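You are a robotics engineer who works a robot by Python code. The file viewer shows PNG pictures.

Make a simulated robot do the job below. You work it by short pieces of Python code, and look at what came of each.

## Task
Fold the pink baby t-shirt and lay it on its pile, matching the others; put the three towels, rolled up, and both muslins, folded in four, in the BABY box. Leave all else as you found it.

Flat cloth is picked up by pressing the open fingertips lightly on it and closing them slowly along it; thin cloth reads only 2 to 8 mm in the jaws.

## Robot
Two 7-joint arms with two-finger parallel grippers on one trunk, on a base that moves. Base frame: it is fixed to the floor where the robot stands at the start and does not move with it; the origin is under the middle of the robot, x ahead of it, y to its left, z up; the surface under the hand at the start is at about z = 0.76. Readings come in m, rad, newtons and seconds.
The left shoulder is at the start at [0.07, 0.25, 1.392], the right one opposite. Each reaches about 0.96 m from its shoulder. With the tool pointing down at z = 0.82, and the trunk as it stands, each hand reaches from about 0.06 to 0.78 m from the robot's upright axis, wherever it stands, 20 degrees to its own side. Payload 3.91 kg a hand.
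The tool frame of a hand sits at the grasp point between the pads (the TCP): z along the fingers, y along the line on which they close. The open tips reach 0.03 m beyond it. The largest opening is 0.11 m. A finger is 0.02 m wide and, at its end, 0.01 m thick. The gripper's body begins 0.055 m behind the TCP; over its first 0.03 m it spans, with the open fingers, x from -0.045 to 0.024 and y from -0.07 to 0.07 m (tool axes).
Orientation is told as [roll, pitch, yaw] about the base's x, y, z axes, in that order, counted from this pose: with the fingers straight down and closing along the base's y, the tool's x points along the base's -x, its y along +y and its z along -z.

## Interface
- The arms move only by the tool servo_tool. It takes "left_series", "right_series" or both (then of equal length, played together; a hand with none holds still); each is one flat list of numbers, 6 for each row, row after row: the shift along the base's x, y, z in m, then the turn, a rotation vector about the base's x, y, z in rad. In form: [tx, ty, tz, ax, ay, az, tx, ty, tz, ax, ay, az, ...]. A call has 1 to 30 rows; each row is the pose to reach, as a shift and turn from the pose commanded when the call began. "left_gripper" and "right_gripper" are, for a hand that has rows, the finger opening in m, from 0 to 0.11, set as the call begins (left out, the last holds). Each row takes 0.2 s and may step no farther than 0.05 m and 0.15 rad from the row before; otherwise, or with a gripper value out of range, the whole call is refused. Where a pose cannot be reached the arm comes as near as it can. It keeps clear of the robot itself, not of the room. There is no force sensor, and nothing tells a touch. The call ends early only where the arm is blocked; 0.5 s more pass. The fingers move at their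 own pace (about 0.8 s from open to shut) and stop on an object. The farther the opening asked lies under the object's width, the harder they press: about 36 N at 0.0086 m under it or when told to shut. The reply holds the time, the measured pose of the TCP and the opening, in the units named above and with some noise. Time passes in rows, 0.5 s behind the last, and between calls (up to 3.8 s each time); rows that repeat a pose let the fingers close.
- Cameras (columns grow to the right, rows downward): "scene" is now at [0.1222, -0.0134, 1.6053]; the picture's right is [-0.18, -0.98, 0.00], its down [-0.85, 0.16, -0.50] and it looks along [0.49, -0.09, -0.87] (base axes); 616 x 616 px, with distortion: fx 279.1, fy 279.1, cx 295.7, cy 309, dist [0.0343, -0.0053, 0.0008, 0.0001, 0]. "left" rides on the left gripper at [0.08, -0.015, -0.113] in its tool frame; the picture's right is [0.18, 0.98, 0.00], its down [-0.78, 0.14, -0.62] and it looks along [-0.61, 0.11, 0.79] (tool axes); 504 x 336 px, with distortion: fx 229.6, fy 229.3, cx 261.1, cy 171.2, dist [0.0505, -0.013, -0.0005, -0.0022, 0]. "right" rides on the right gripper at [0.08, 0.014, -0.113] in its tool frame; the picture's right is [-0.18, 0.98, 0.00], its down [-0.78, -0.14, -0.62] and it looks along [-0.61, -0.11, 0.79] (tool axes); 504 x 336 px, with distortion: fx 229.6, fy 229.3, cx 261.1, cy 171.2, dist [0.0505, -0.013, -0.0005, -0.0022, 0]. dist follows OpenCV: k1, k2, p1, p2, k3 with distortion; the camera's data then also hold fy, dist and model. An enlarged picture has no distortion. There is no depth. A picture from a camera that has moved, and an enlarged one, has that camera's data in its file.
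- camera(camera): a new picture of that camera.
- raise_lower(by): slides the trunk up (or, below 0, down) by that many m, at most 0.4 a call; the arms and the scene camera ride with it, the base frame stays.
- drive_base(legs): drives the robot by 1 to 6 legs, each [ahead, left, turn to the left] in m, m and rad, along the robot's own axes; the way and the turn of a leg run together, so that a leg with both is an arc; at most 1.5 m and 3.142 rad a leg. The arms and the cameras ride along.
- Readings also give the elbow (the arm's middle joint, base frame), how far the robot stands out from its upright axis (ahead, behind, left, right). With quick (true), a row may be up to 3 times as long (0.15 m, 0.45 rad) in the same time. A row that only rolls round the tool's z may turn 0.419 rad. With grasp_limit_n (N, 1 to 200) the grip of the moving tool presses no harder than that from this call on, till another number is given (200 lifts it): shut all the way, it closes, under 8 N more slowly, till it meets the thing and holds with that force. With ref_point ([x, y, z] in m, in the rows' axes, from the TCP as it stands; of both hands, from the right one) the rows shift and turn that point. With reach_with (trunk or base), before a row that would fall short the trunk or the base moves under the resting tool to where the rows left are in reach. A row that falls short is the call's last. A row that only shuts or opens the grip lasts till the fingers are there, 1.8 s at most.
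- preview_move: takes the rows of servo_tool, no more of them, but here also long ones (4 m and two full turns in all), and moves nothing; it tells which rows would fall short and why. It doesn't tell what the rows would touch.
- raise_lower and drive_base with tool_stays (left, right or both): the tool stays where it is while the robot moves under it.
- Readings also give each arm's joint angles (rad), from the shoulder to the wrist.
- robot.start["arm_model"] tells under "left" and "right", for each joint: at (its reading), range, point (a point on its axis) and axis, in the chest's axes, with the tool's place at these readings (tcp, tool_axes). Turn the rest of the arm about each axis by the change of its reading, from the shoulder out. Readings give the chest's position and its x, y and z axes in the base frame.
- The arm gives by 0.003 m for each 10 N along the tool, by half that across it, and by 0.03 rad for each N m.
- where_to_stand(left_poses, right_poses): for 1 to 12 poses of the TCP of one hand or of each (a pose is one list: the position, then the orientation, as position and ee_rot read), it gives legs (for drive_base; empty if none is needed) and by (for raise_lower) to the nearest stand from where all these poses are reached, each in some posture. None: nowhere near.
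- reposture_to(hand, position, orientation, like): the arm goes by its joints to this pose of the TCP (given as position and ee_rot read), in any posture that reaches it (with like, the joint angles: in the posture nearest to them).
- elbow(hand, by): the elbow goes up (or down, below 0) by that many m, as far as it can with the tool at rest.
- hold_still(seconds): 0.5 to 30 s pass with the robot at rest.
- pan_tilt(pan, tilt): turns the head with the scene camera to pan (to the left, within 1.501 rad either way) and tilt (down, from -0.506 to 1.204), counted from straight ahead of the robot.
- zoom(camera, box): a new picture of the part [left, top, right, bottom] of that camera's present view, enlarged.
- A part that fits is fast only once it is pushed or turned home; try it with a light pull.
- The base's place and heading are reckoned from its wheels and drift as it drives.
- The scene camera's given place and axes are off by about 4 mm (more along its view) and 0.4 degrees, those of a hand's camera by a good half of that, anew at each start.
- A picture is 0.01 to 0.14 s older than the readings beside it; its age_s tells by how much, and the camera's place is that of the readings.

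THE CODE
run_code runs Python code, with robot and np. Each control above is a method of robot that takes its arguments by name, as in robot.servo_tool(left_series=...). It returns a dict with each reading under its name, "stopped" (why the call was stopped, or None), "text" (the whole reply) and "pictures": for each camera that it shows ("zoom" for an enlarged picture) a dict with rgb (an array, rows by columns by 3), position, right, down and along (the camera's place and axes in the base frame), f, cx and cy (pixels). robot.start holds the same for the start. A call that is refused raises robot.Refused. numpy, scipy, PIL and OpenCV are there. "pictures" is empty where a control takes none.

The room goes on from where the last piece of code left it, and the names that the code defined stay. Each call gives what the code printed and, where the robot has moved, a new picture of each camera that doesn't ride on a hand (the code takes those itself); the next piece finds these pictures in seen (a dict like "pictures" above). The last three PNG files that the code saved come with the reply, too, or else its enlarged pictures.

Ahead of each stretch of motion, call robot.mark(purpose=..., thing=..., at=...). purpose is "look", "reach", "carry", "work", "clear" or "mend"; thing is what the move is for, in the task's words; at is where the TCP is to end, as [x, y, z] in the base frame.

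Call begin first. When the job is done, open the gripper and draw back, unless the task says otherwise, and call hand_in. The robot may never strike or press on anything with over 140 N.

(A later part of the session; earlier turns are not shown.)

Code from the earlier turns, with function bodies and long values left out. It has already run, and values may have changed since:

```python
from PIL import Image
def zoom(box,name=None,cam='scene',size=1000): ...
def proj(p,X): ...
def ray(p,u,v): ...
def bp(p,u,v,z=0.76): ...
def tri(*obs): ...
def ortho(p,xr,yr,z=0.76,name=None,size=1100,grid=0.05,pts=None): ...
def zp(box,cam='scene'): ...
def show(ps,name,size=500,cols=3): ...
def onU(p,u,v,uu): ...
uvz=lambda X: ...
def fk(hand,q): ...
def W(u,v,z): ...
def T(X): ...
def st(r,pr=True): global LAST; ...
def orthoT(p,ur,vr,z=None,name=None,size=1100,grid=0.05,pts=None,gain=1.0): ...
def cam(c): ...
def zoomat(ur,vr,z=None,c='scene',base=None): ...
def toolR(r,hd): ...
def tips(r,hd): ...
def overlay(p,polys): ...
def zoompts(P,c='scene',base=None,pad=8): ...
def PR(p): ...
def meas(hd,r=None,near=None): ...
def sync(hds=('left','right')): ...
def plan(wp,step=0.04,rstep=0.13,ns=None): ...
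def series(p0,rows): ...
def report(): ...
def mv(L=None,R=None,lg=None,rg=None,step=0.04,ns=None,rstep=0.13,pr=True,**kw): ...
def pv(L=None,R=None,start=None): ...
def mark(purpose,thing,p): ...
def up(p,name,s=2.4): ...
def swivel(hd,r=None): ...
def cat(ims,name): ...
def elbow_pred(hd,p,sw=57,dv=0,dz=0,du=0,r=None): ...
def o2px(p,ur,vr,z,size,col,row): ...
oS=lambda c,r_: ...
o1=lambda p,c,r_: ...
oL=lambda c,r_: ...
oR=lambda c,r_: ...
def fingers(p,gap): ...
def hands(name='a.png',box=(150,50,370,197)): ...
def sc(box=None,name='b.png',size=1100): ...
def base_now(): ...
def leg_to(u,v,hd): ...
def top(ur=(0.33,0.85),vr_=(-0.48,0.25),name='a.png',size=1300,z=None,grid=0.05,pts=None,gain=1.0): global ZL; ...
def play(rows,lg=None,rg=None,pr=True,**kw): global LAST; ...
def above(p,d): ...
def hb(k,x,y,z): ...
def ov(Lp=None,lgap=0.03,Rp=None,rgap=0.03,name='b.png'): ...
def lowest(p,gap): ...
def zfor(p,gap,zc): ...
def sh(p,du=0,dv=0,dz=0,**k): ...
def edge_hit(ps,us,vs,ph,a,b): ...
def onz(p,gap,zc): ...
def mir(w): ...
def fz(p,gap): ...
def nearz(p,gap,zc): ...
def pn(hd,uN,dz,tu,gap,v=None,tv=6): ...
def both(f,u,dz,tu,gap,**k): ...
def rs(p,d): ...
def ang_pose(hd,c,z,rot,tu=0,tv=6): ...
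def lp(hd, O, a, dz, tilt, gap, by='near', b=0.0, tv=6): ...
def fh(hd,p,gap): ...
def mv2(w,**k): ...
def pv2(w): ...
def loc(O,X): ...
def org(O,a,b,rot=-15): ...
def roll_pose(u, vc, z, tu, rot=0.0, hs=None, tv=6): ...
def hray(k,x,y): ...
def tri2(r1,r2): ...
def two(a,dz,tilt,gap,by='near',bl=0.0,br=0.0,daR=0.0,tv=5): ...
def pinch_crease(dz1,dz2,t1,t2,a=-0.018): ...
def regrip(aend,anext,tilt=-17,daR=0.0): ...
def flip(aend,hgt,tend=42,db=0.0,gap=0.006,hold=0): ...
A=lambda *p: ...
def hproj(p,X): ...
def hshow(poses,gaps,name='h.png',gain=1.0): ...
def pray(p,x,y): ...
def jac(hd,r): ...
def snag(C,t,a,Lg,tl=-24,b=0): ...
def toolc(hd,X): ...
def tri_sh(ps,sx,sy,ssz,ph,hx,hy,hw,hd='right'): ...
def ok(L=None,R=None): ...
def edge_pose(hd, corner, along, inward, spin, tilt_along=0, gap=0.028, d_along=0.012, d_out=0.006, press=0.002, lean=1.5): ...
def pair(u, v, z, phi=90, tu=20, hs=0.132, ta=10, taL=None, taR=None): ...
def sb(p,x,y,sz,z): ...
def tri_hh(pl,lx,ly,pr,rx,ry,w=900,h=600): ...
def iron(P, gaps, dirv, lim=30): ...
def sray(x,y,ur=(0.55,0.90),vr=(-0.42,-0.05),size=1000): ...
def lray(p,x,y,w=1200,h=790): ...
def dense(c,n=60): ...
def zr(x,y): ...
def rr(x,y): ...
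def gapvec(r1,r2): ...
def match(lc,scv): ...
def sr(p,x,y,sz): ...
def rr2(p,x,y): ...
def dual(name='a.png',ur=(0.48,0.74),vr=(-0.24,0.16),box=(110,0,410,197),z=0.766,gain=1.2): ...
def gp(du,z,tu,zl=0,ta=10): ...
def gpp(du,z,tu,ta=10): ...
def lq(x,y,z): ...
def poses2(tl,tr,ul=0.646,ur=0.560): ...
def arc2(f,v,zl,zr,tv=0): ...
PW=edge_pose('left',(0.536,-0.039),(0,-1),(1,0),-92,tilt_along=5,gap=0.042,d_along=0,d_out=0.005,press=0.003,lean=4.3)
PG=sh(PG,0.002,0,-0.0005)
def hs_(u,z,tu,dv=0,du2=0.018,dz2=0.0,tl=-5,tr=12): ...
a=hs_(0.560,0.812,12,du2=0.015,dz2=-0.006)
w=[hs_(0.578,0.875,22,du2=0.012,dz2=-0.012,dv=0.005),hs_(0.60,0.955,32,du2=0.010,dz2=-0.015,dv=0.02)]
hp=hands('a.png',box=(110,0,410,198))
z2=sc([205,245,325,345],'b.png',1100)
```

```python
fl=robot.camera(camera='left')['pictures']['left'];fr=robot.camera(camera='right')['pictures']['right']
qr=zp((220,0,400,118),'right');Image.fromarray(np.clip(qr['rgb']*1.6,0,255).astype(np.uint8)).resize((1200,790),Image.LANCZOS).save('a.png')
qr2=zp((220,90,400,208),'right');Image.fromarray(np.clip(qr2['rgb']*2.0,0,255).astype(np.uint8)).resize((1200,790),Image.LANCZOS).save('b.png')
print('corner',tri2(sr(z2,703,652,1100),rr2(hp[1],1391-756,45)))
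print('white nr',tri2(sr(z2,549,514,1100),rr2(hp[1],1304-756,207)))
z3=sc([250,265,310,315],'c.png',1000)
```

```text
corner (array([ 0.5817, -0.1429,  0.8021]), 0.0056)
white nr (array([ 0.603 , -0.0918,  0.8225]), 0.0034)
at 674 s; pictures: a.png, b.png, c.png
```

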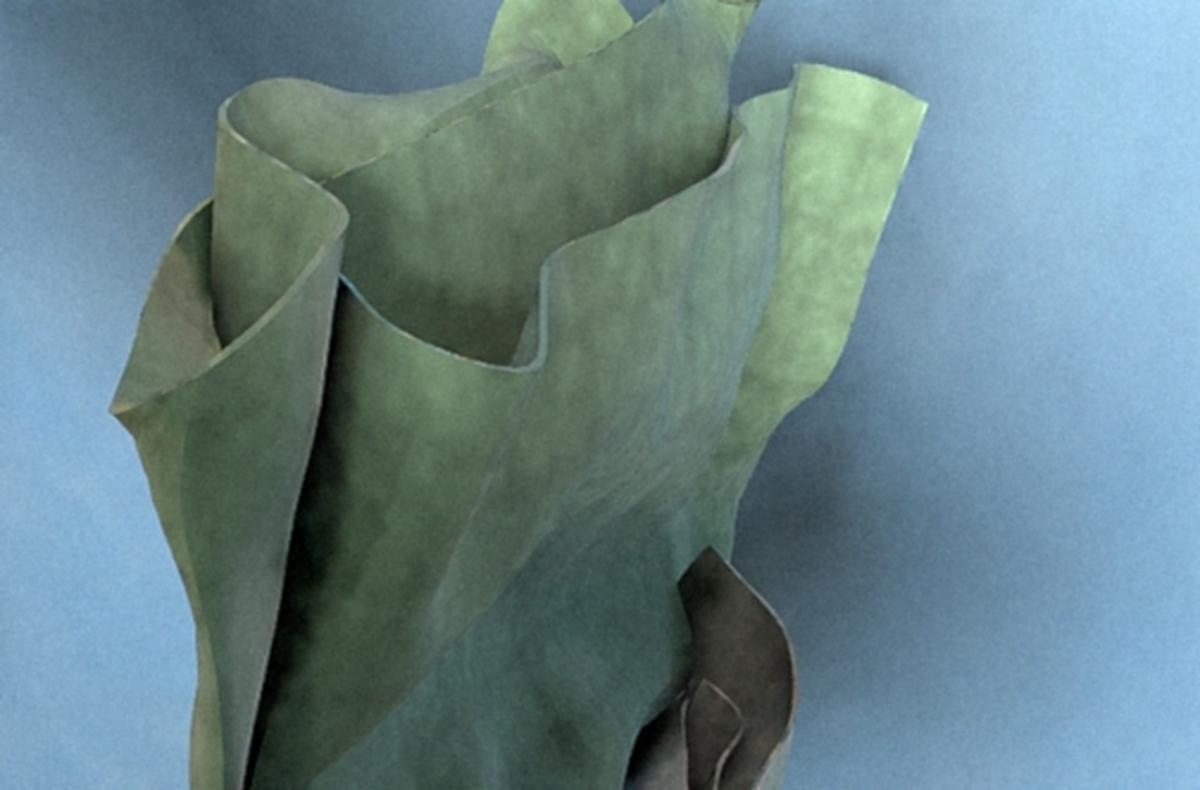

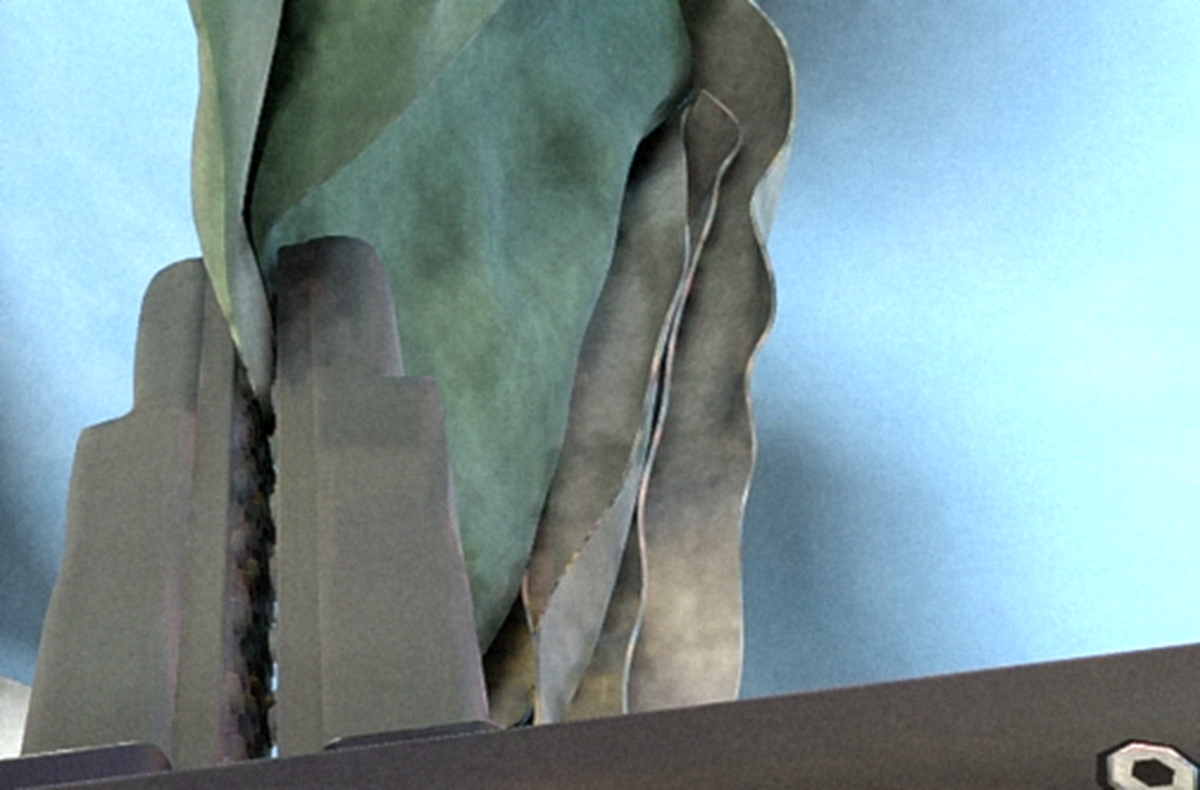

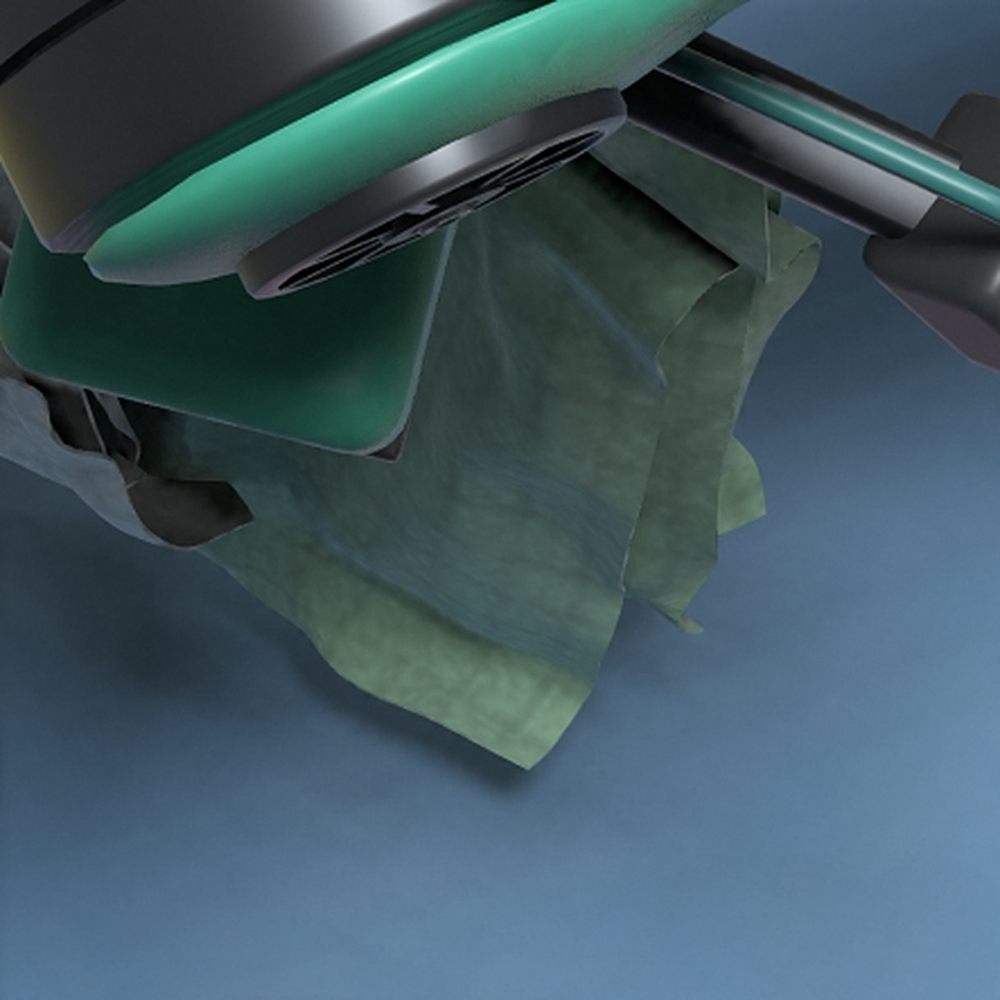

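```python
mark('carry','both muslins',[0.82,-0.06,1.115])
LAST=robot.raise_lower(by=0.17);sync();report()
w=[hs_(0.645,1.25,38,du2=0.008,dz2=-0.012,dv=0.045,tl=-4,tr=13),
   hs_(0.735,1.352,42,du2=0.008,dz2=-0.012,dv=0.062,tl=-3,tr=14),
   hs_(0.86,1.345,48,du2=0.008,dz2=-0.012,dv=0.069,tl=-3,tr=14),
   hs_(0.955,1.29,54,du2=0.008,dz2=-0.012,dv=0.069,tl=-3,tr=14)]
t=ok(L=[a for a,b in w],R=[b for a,b in w]);print(t)
for a,b in w:print(elbow_pred('left',a,88),elbow_pred('right',b,88))
if t=='OK':
    mv2(w,step=0.032)
    hp=hands('a.png',box=(90,0,430,224))
    z2=sc([140,120,380,290],'b.png',1100)
```

```text
t=676.9 | L [ 0.602 -0.018  1.124] [-91  32  -5] err(mm) [0. 0. 0.] gap 0.0026 el [0.25 0.28 1.36] | R [ 0.618 -0.11   1.114] [92 32 12] err(mm) [0. 0. 0.] gap 0.0022 el [ 0.68 -0.46  1.42] 
OK
(array([0.251, 0.284, 1.402]), np.float64(0.458), np.float64(1.12)) (array([ 0.68 , -0.469,  1.396]), np.float64(0.457), np.float64(1.66))
(array([0.296, 0.252, 1.453]), np.float64(0.549), np.float64(1.12)) (array([ 0.679, -0.476,  1.447]), np.float64(0.524), np.float64(1.59))
(array([0.363, 0.191, 1.442]), np.float64(0.652), np.float64(0.92)) (array([ 0.68 , -0.475,  1.435]), np.float64(0.6), np.float64(1.36))
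(array([0.416, 0.117, 1.406]), np.float64(0.725), np.float64(0.67)) (array([ 0.679, -0.458,  1.398]), np.float64(0.658), np.float64(1.12))
t=681.9 | L [0.955 0.029 1.29 ] [-91  54  -3] err(mm) [ 0.1 -0.8 -0.3] gap 0.0026 el [0.41 0.12 1.4 ] | R [ 0.972 -0.063  1.284] [92 54 14] err(mm) [ 0.7 -0.8  0.9] gap 0.0022 el [ 0.67 -0.46  1.46]
at 683 s; pictures: scene, a.png, b.png
```

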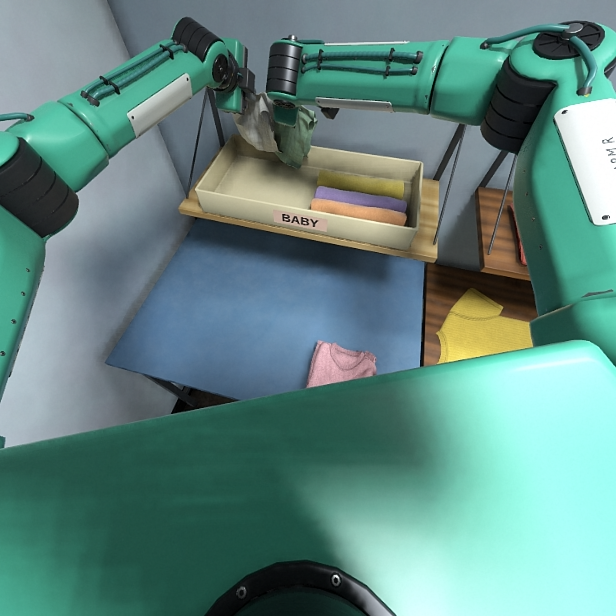

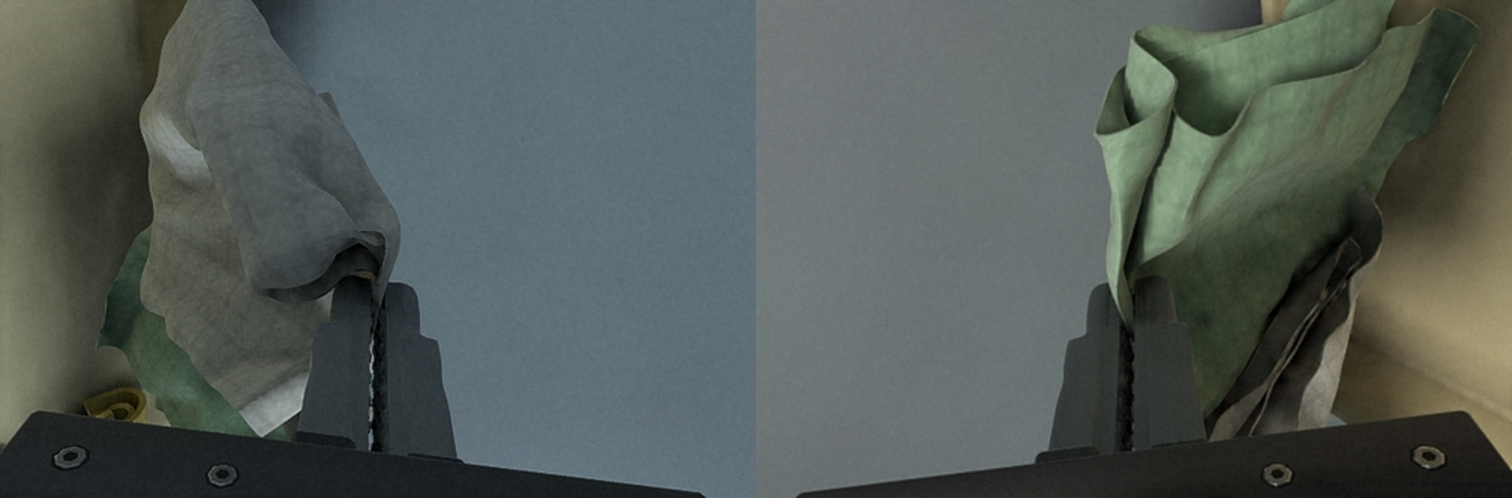

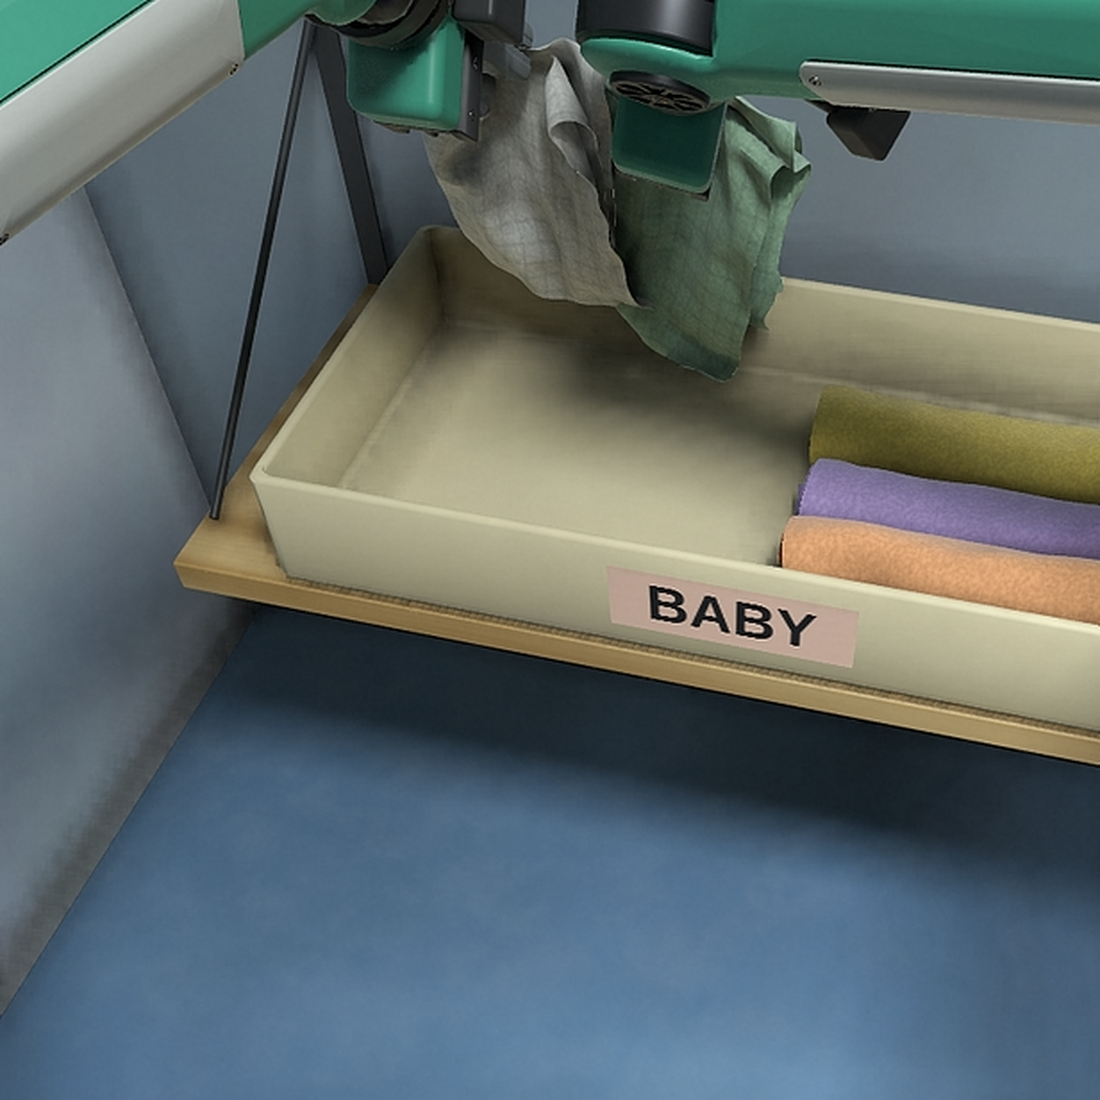

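```python
print('K0',tri2(sr(z2,725,380,1100),rr2(hp[1],1478-756,28)),tri2(sr(z2,725,380,1100),lray(hp[0],97,348,756,498)))
print('B',tri2(sr(z2,645,306,1100),rr2(hp[1],1363-756,187)))
fl=robot.camera(camera='left')['pictures']['left'];fr=robot.camera(camera='right')['pictures']['right']
cat([Image.fromarray(np.clip(p['rgb']*1.3,0,255).astype(np.uint8)).resize((756,504),Image.LANCZOS) for p in (fl,fr)],'a.png')
z3=sc([225,95,325,185],'b.png',1100)
ps=top((0.72,1.05),(-0.30,0.20),name='c.png',size=1200,z=1.095)
```

```text
K0 (array([ 0.9586, -0.0844,  1.1143]), 0.0063) (array([ 0.9511, -0.0889,  1.1176]), 0.0007)
B (array([ 0.9811, -0.027 ,  1.1401]), 0.0053)
at 683 s; pictures: a.png, b.png, c.png
```

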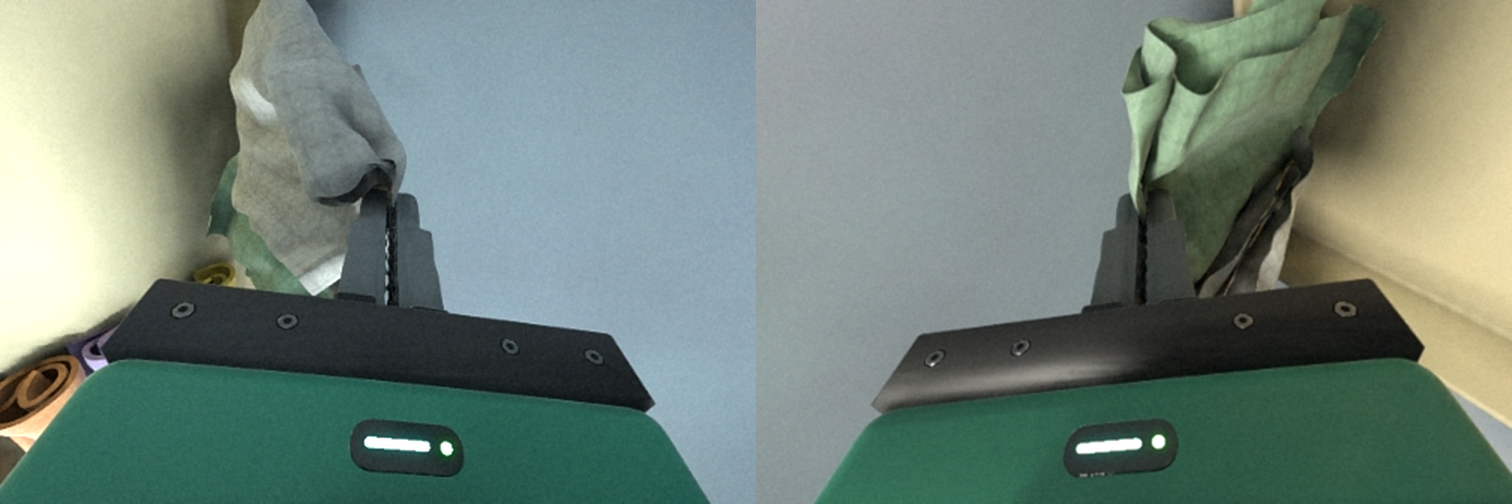

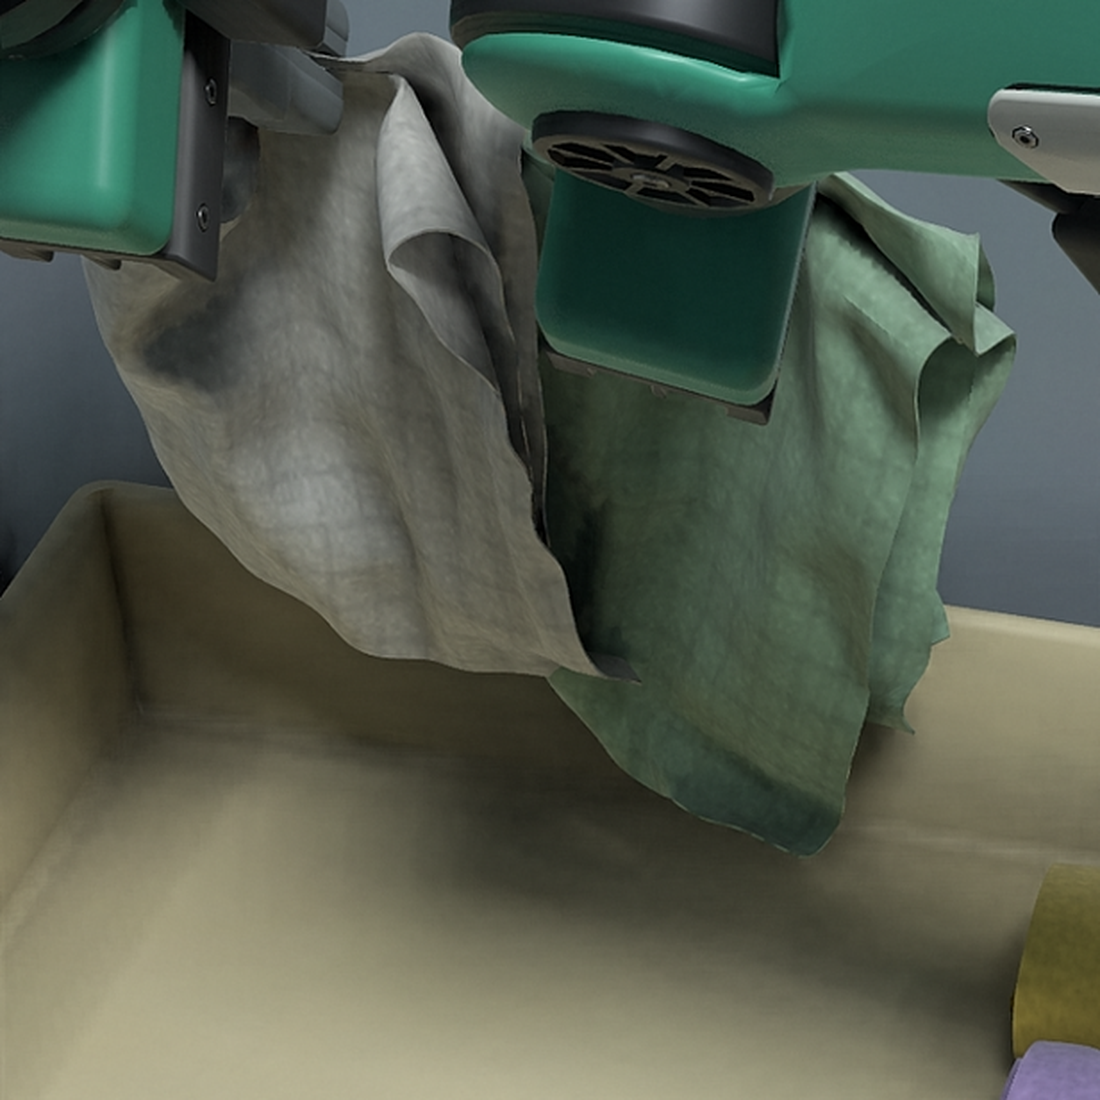

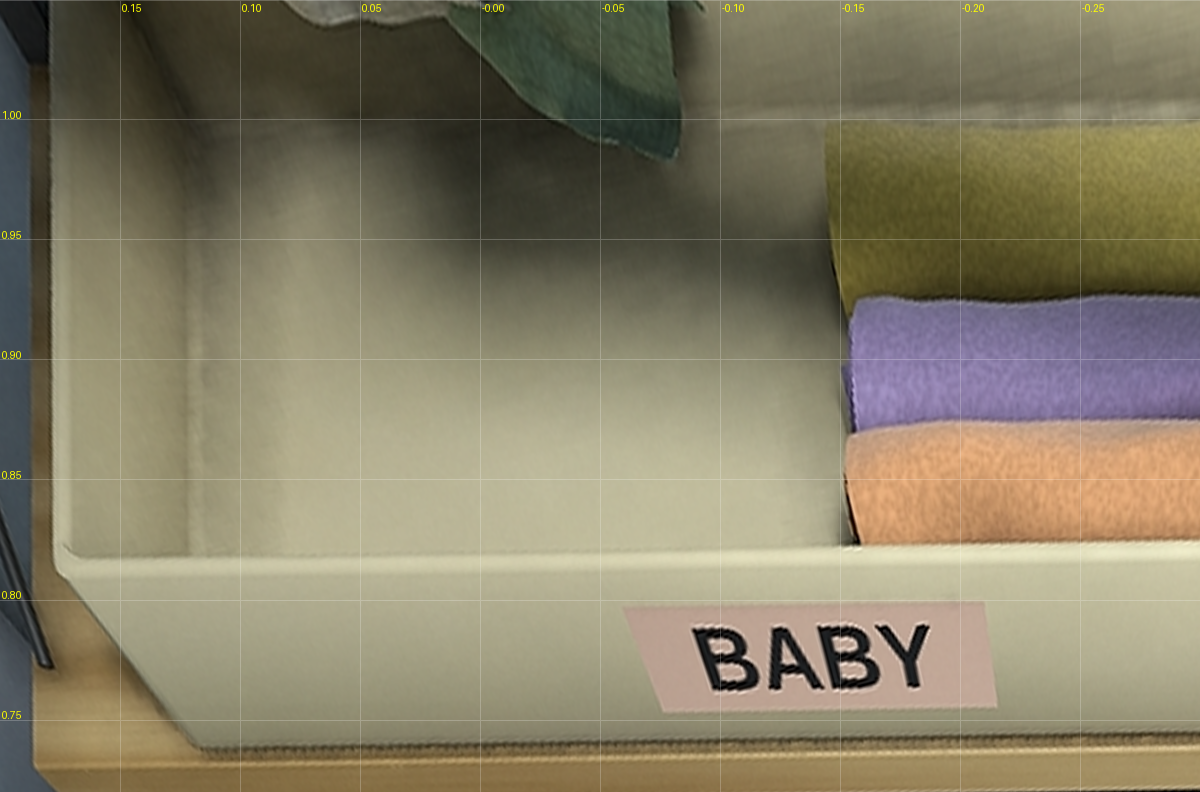

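```python
def hb_(u,z,tu,du2,dz2,dv=0.069): return hs_(u,z,tu,du2=du2,dz2=dz2,dv=dv,tl=-3,tr=14)
w=[hb_(0.950,1.268,53,0.006,-0.010),hb_(0.920,1.245,47,0.006,-0.008),hb_(0.878,1.203,37,0.008,-0.006)]
w2=[hb_(0.838,1.16,24,0.010,-0.003),hb_(0.812,1.125,11,0.012,0.0),hb_(0.806,1.110,7,0.012,0.002)]
t=ok(L=[a for a,b in w+w2],R=[b for a,b in w+w2]);print(t)
if t=='OK':
    mv2(w,step=0.018)
    hp=hands('a.png',box=(90,0,430,224))
    z3=sc([205,125,335,225],'b.png',1100)
```

```text
OK
t=684.8 | L [0.877 0.029 1.203] [-91  37  -3] err(mm) [-1.  -0.6  0. ] gap 0.0026 el [0.39 0.16 1.38] | R [ 0.895 -0.063  1.204] [92 37 14] err(mm) [ 1.1 -0.8  1.1] gap 0.0022 el [ 0.68 -0.47  1.44]
at 685 s; pictures: scene, a.png, b.png
```

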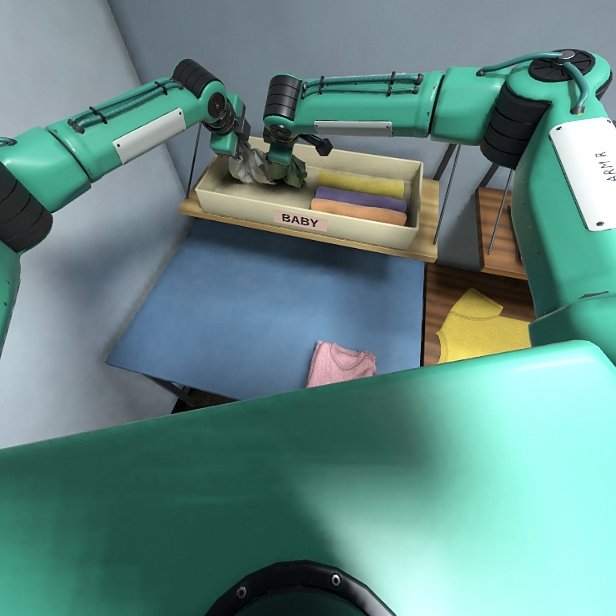

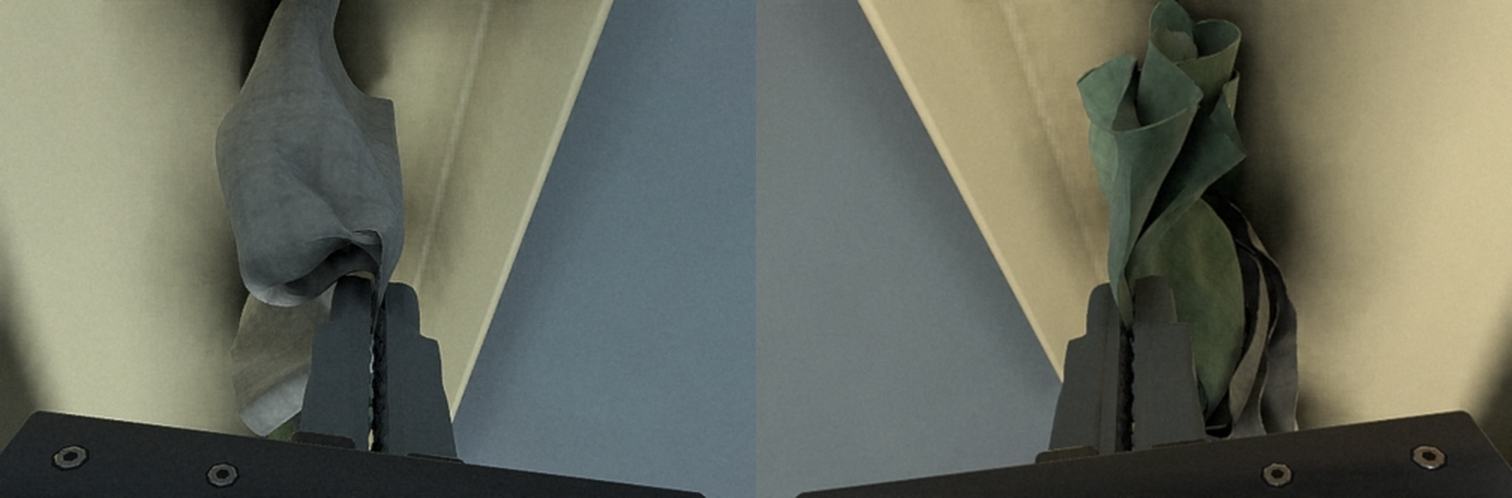

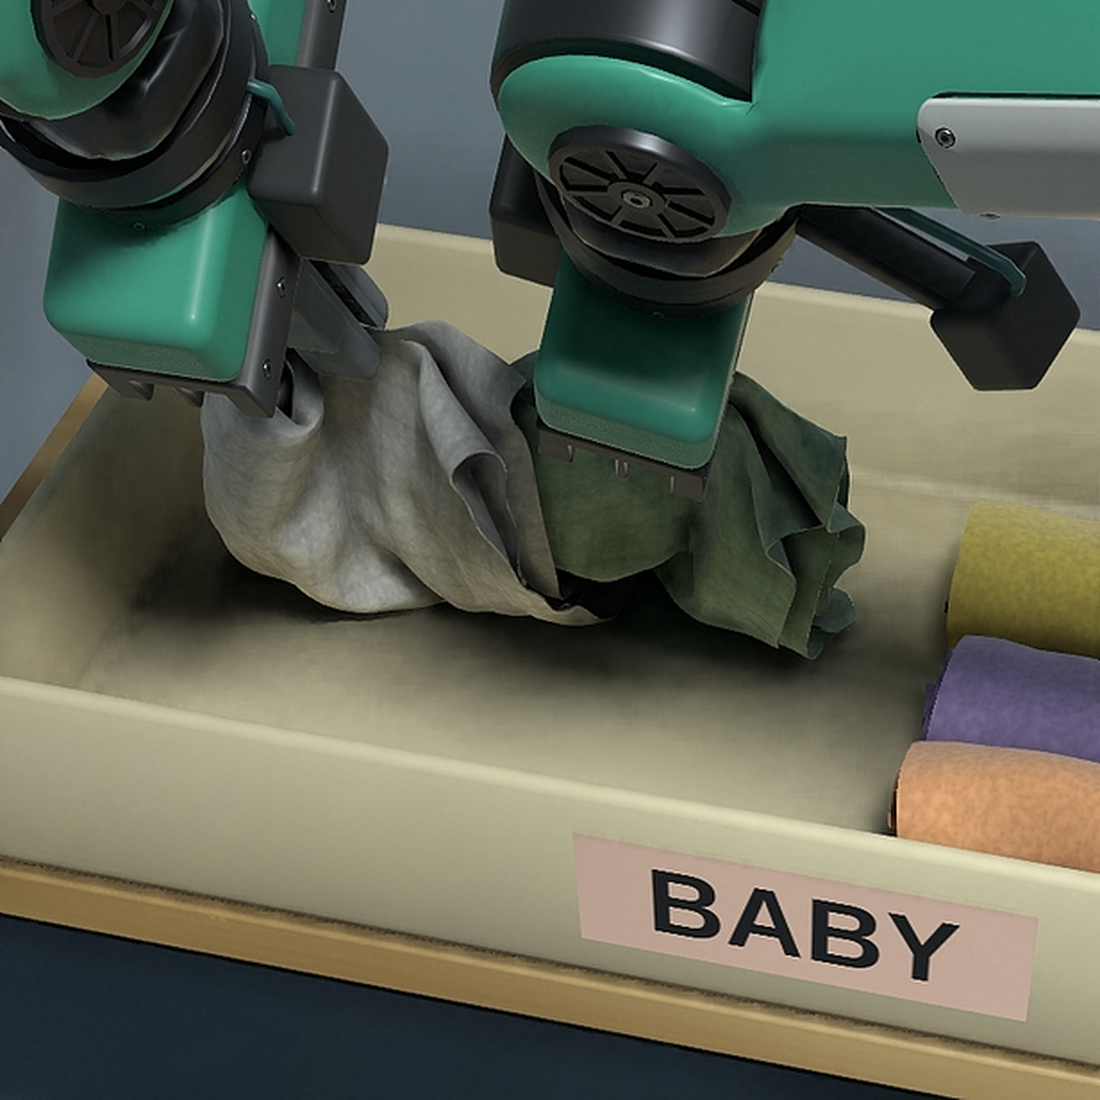

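```python
w2=[hb_(0.835,1.175,25,0.010,-0.002),hb_(0.808,1.140,13,0.010,0.0),hb_(0.802,1.116,7,0.010,0.002)]
t=ok(L=[a for a,b in w2],R=[b for a,b in w2]);print(t)
if t=='OK':
    mv2(w2,step=0.018)
    hp=hands('a.png',box=(60,0,460,263))
    z3=sc([205,125,335,225],'b.png',1100)
```

```text
OK
t=687.1 | L [0.801 0.03  1.116] [-91   7  -3] err(mm) [-1.4 -0.2 -0.2] gap 0.0026 el [0.41 0.12 1.36] | R [ 0.82  -0.063  1.125] [92  7 14] err(mm) [ 0.5 -1.   1.1] gap 0.0022 el [ 0.68 -0.47  1.38]
at 687 s; pictures: scene, a.png, b.png
```

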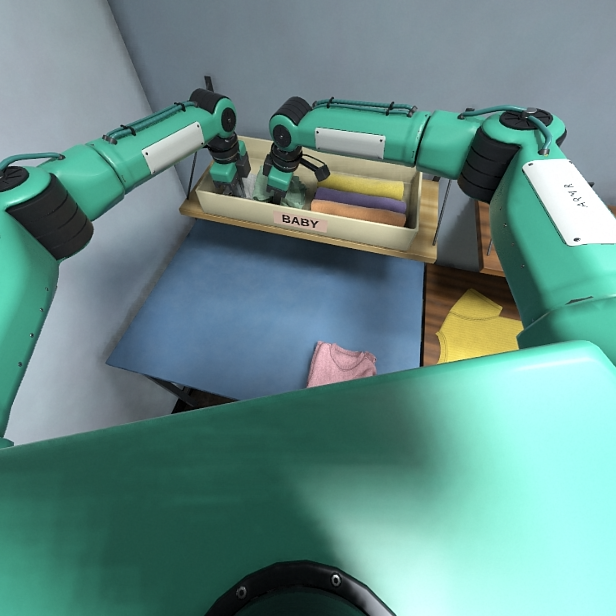

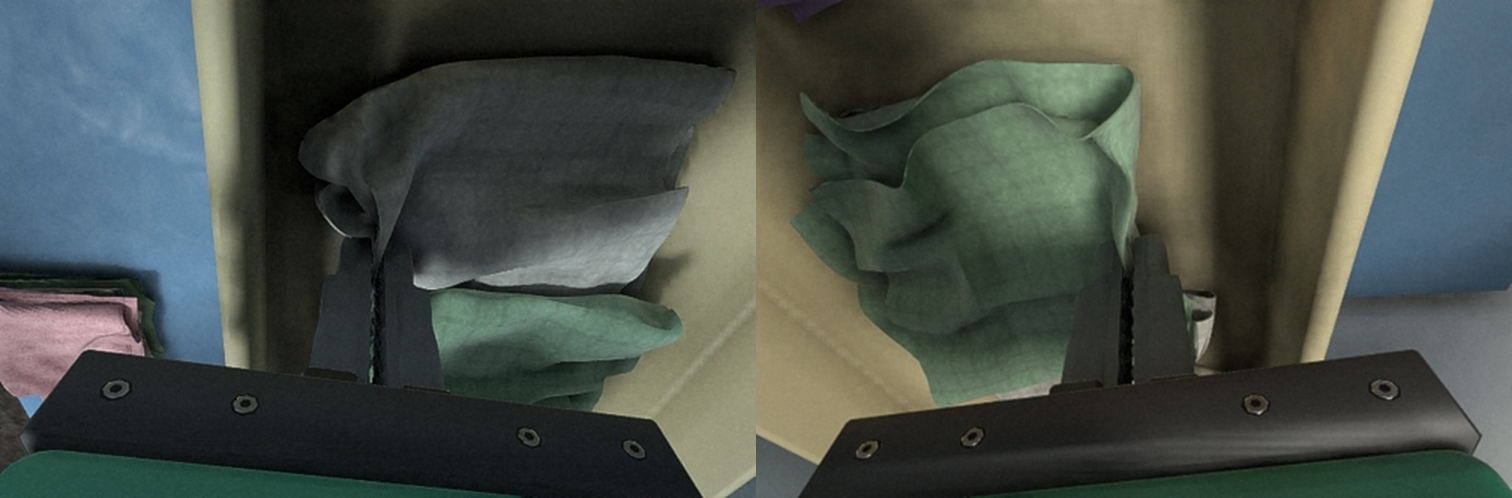

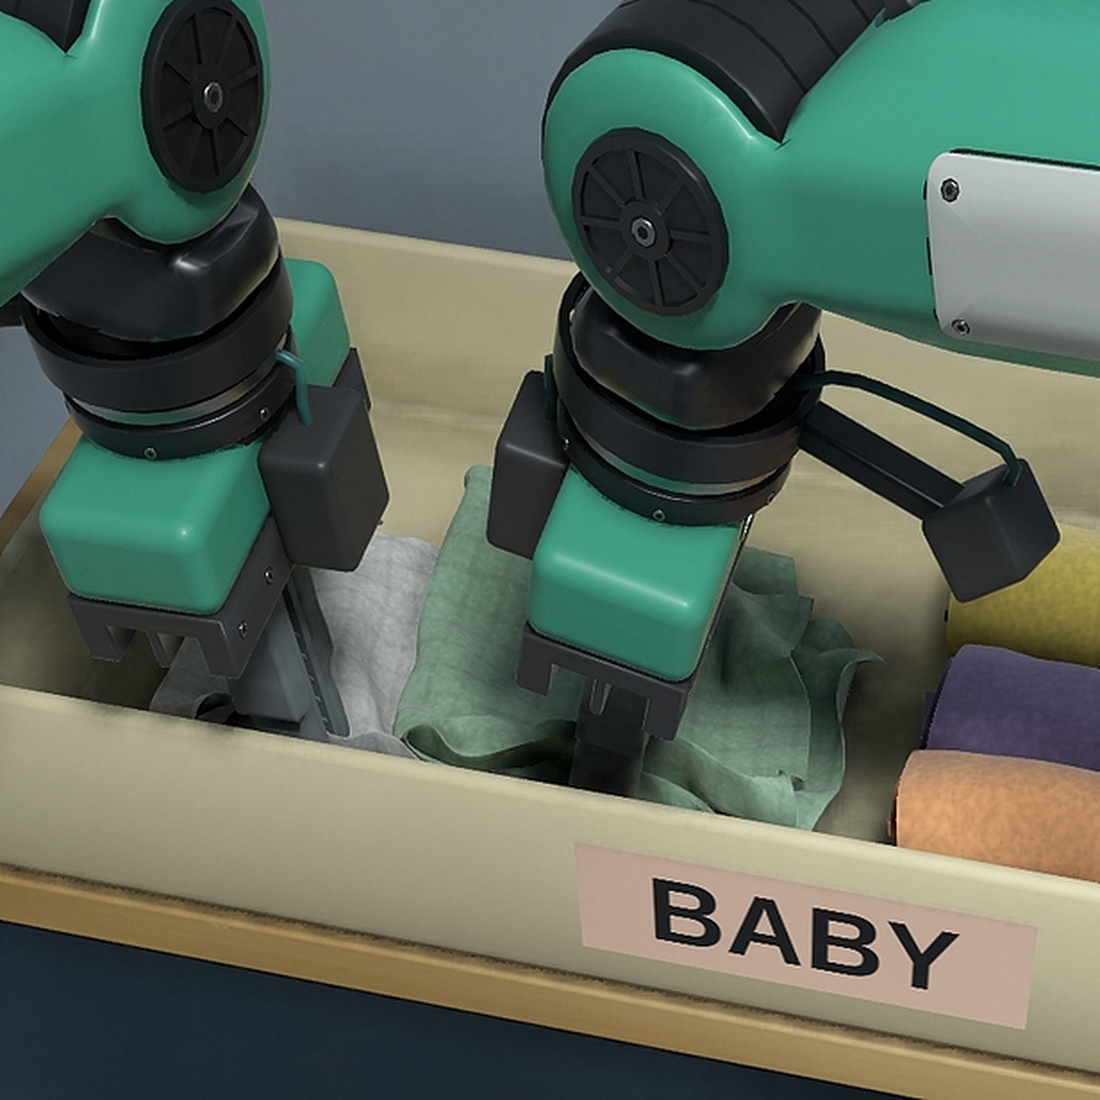

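```python
dual('a.png',ur=(0.74,1.02),vr=(-0.18,0.14),box=(60,0,460,263),z=1.105,gain=1.7)
ql=zp((190,40,330,132),'left');Image.fromarray(np.clip(ql['rgb']*2.6,0,255).astype(np.uint8)).resize((1200,790),Image.LANCZOS).save('b.png')
qr=zp((70,20,290,165),'right');Image.fromarray(np.clip(qr['rgb']*1.4,0,255).astype(np.uint8)).resize((1200,790),Image.LANCZOS).save('c.png')
```

```text
at 687 s; pictures: a.png, b.png, c.png
```

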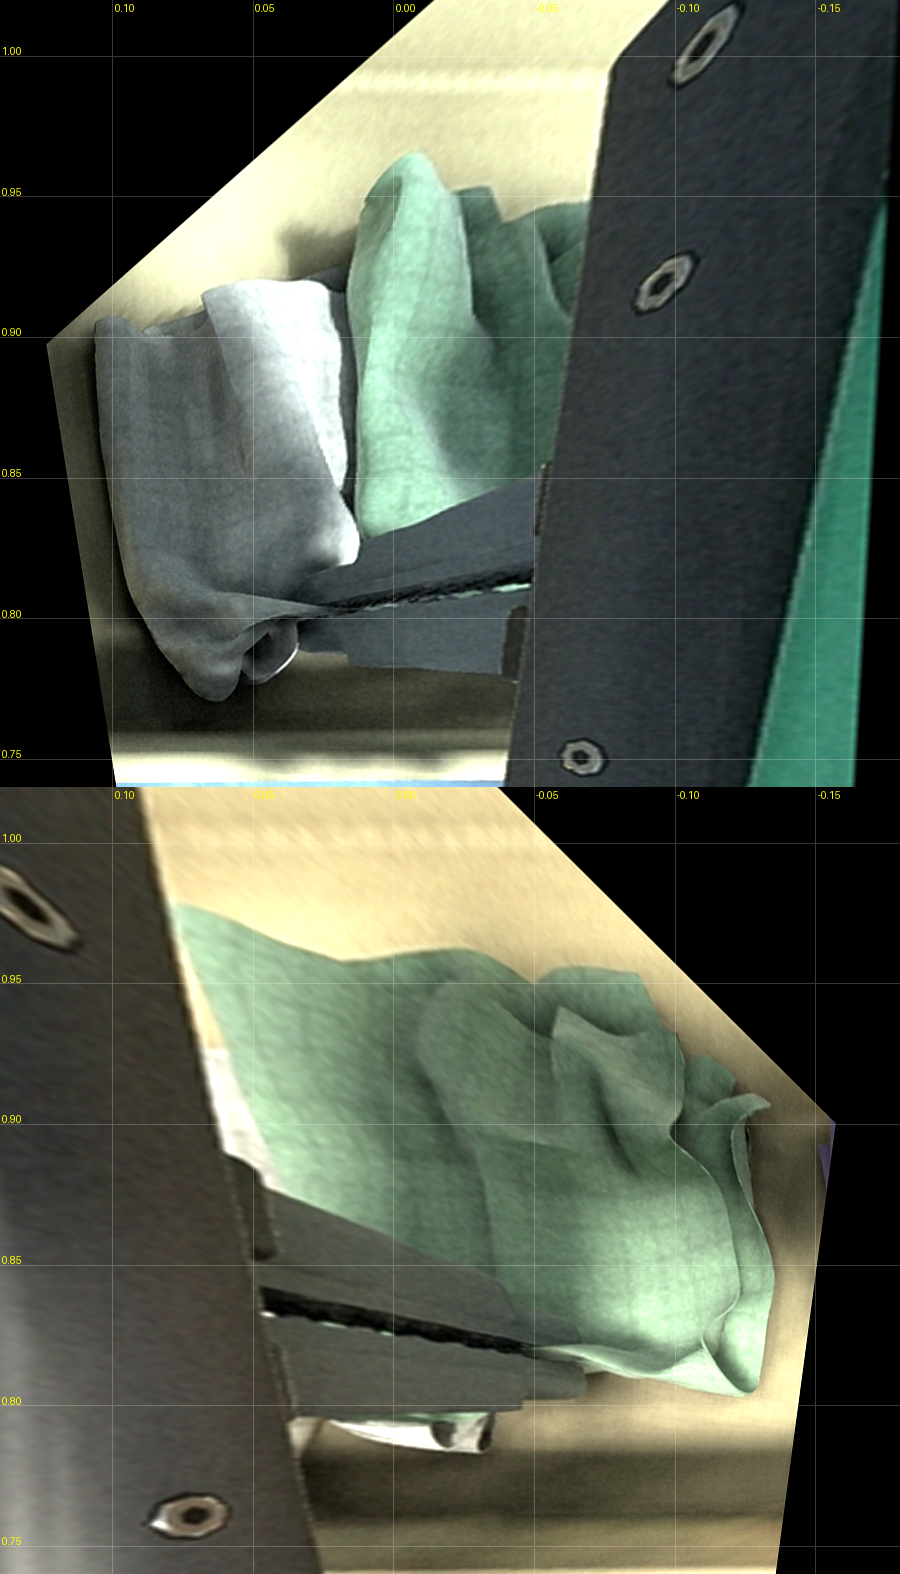

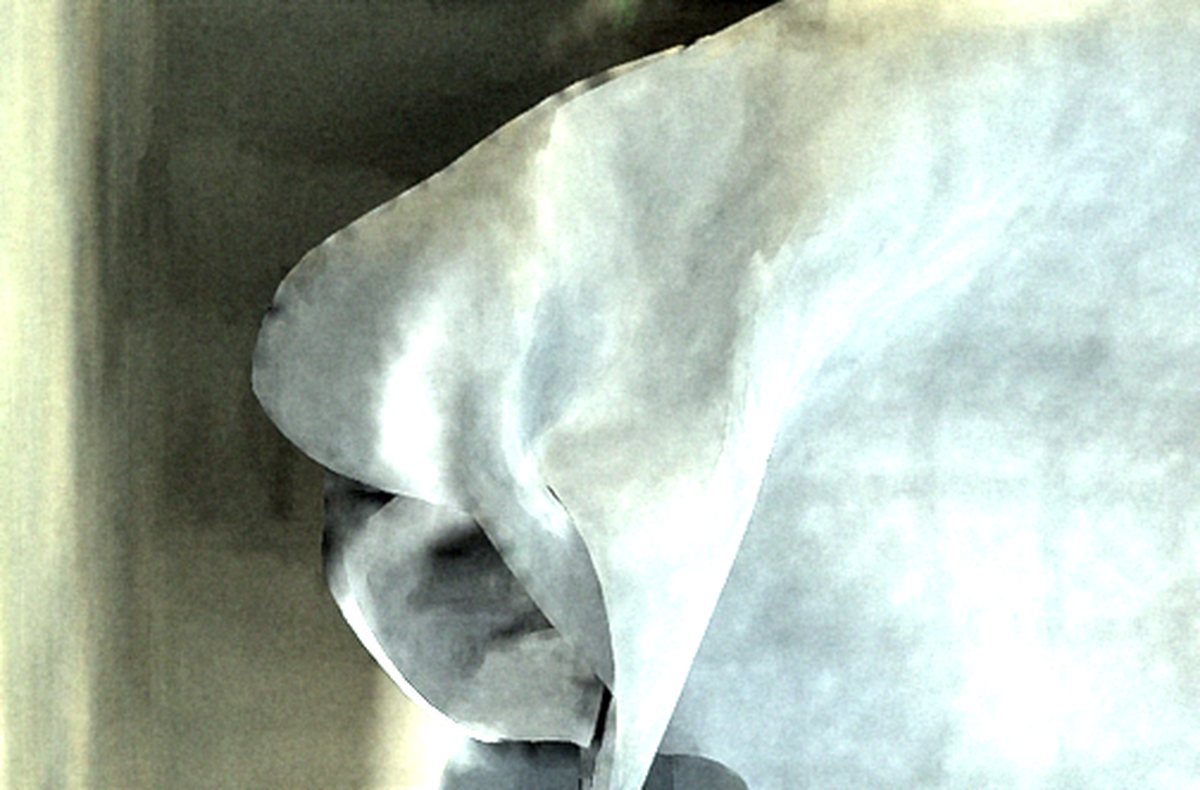

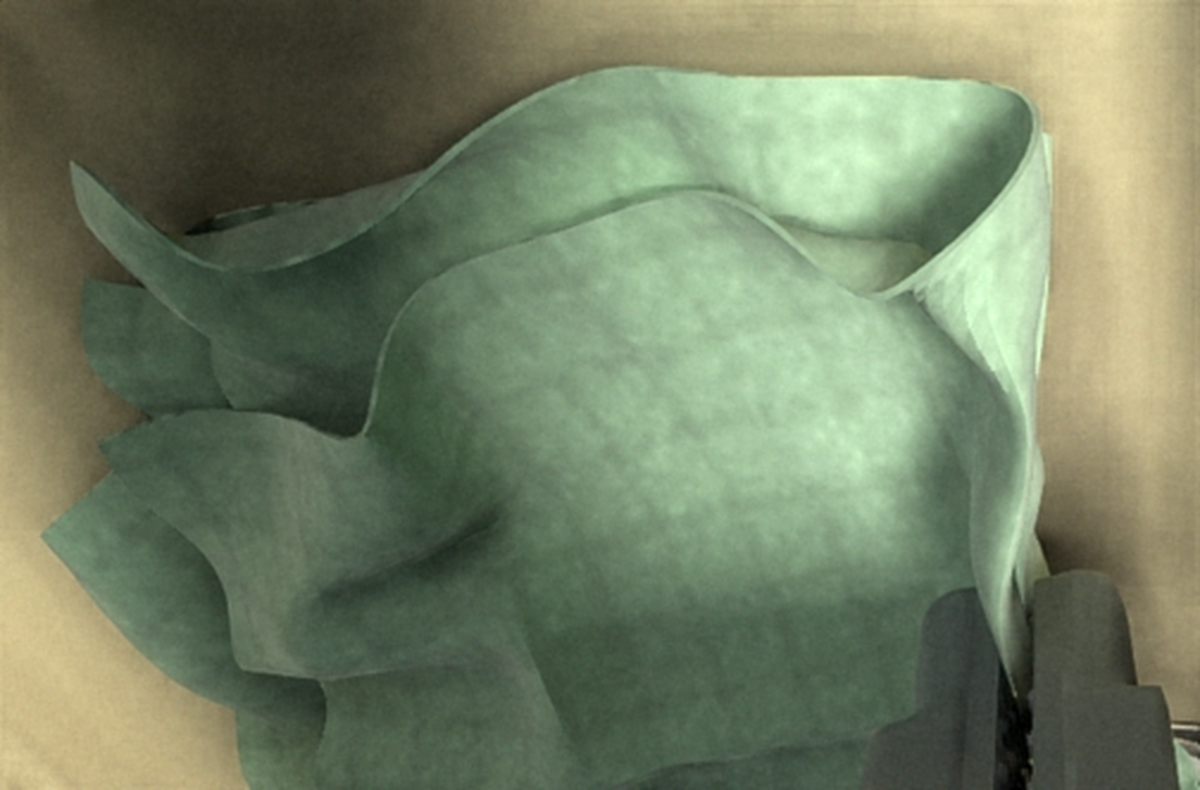

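```python
l=np.array([0.802,0.032,1.108,-91,4,-3]);r=np.array([0.820,-0.064,1.116,92,5,13])
s1=(np.array([0.793,0.032,1.112,-91,1,-3]),np.array([0.803,-0.064,1.120,92,2,13]))
s2=(np.array([0.80,0.035,1.17,-91,8,-4]),np.array([0.812,-0.075,1.18,92,8,14]))
s3=(np.array([0.82,0.045,1.225,-91,22,-6]),np.array([0.83,-0.12,1.235,92,20,18]))
t=ok(L=[l,s1[0],s2[0],s3[0]],R=[r,s1[1],s2[1],s3[1]]);print(t)
if t=='OK':
    mv2([(l,r)],ns=[2])
    mark('clear','both muslins',s3[1])
    mv2([(l,r)],lg=0.017,rg=0.017,ns=[2])
    mv2([s1,s2,s3],step=[0.008,0.025,0.03])
    hp=hands('a.png',box=(60,0,460,263))
    z3=sc([205,125,335,225],'b.png',1100)
```

```text
OK
t=688.0 | L [0.801 0.031 1.108] [-91   4  -3] err(mm) [-0.9 -0.7  0.1] gap 0.0026 el [0.42 0.11 1.36] | R [ 0.821 -0.065  1.117] [92  5 13] err(mm) [ 0.6 -0.8  1.2] gap 0.0022 el [ 0.68 -0.47  1.38] 
t=689.4 | L [0.801 0.032 1.108] [-91   4  -3] err(mm) [-1.1  0.1 -0.2] gap 0.0166 el [0.42 0.11 1.36] | R [ 0.821 -0.065  1.117] [92  5 13] err(mm) [ 0.9 -0.9  1.2] gap 0.0174 el [ 0.68 -0.46  1.38] 
t=692.2 | L [0.819 0.044 1.225] [-91  22  -6] err(mm) [-1.3 -0.5  0.5] gap 0.0166 el [0.38 0.18 1.41] | R [ 0.831 -0.121  1.236] [92 20 18] err(mm) [ 1.3 -1.3  0.9] gap 0.0174 el [ 0.68 -0.55  1.45]
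at 692 s; pictures: scene, a.png, b.png
```

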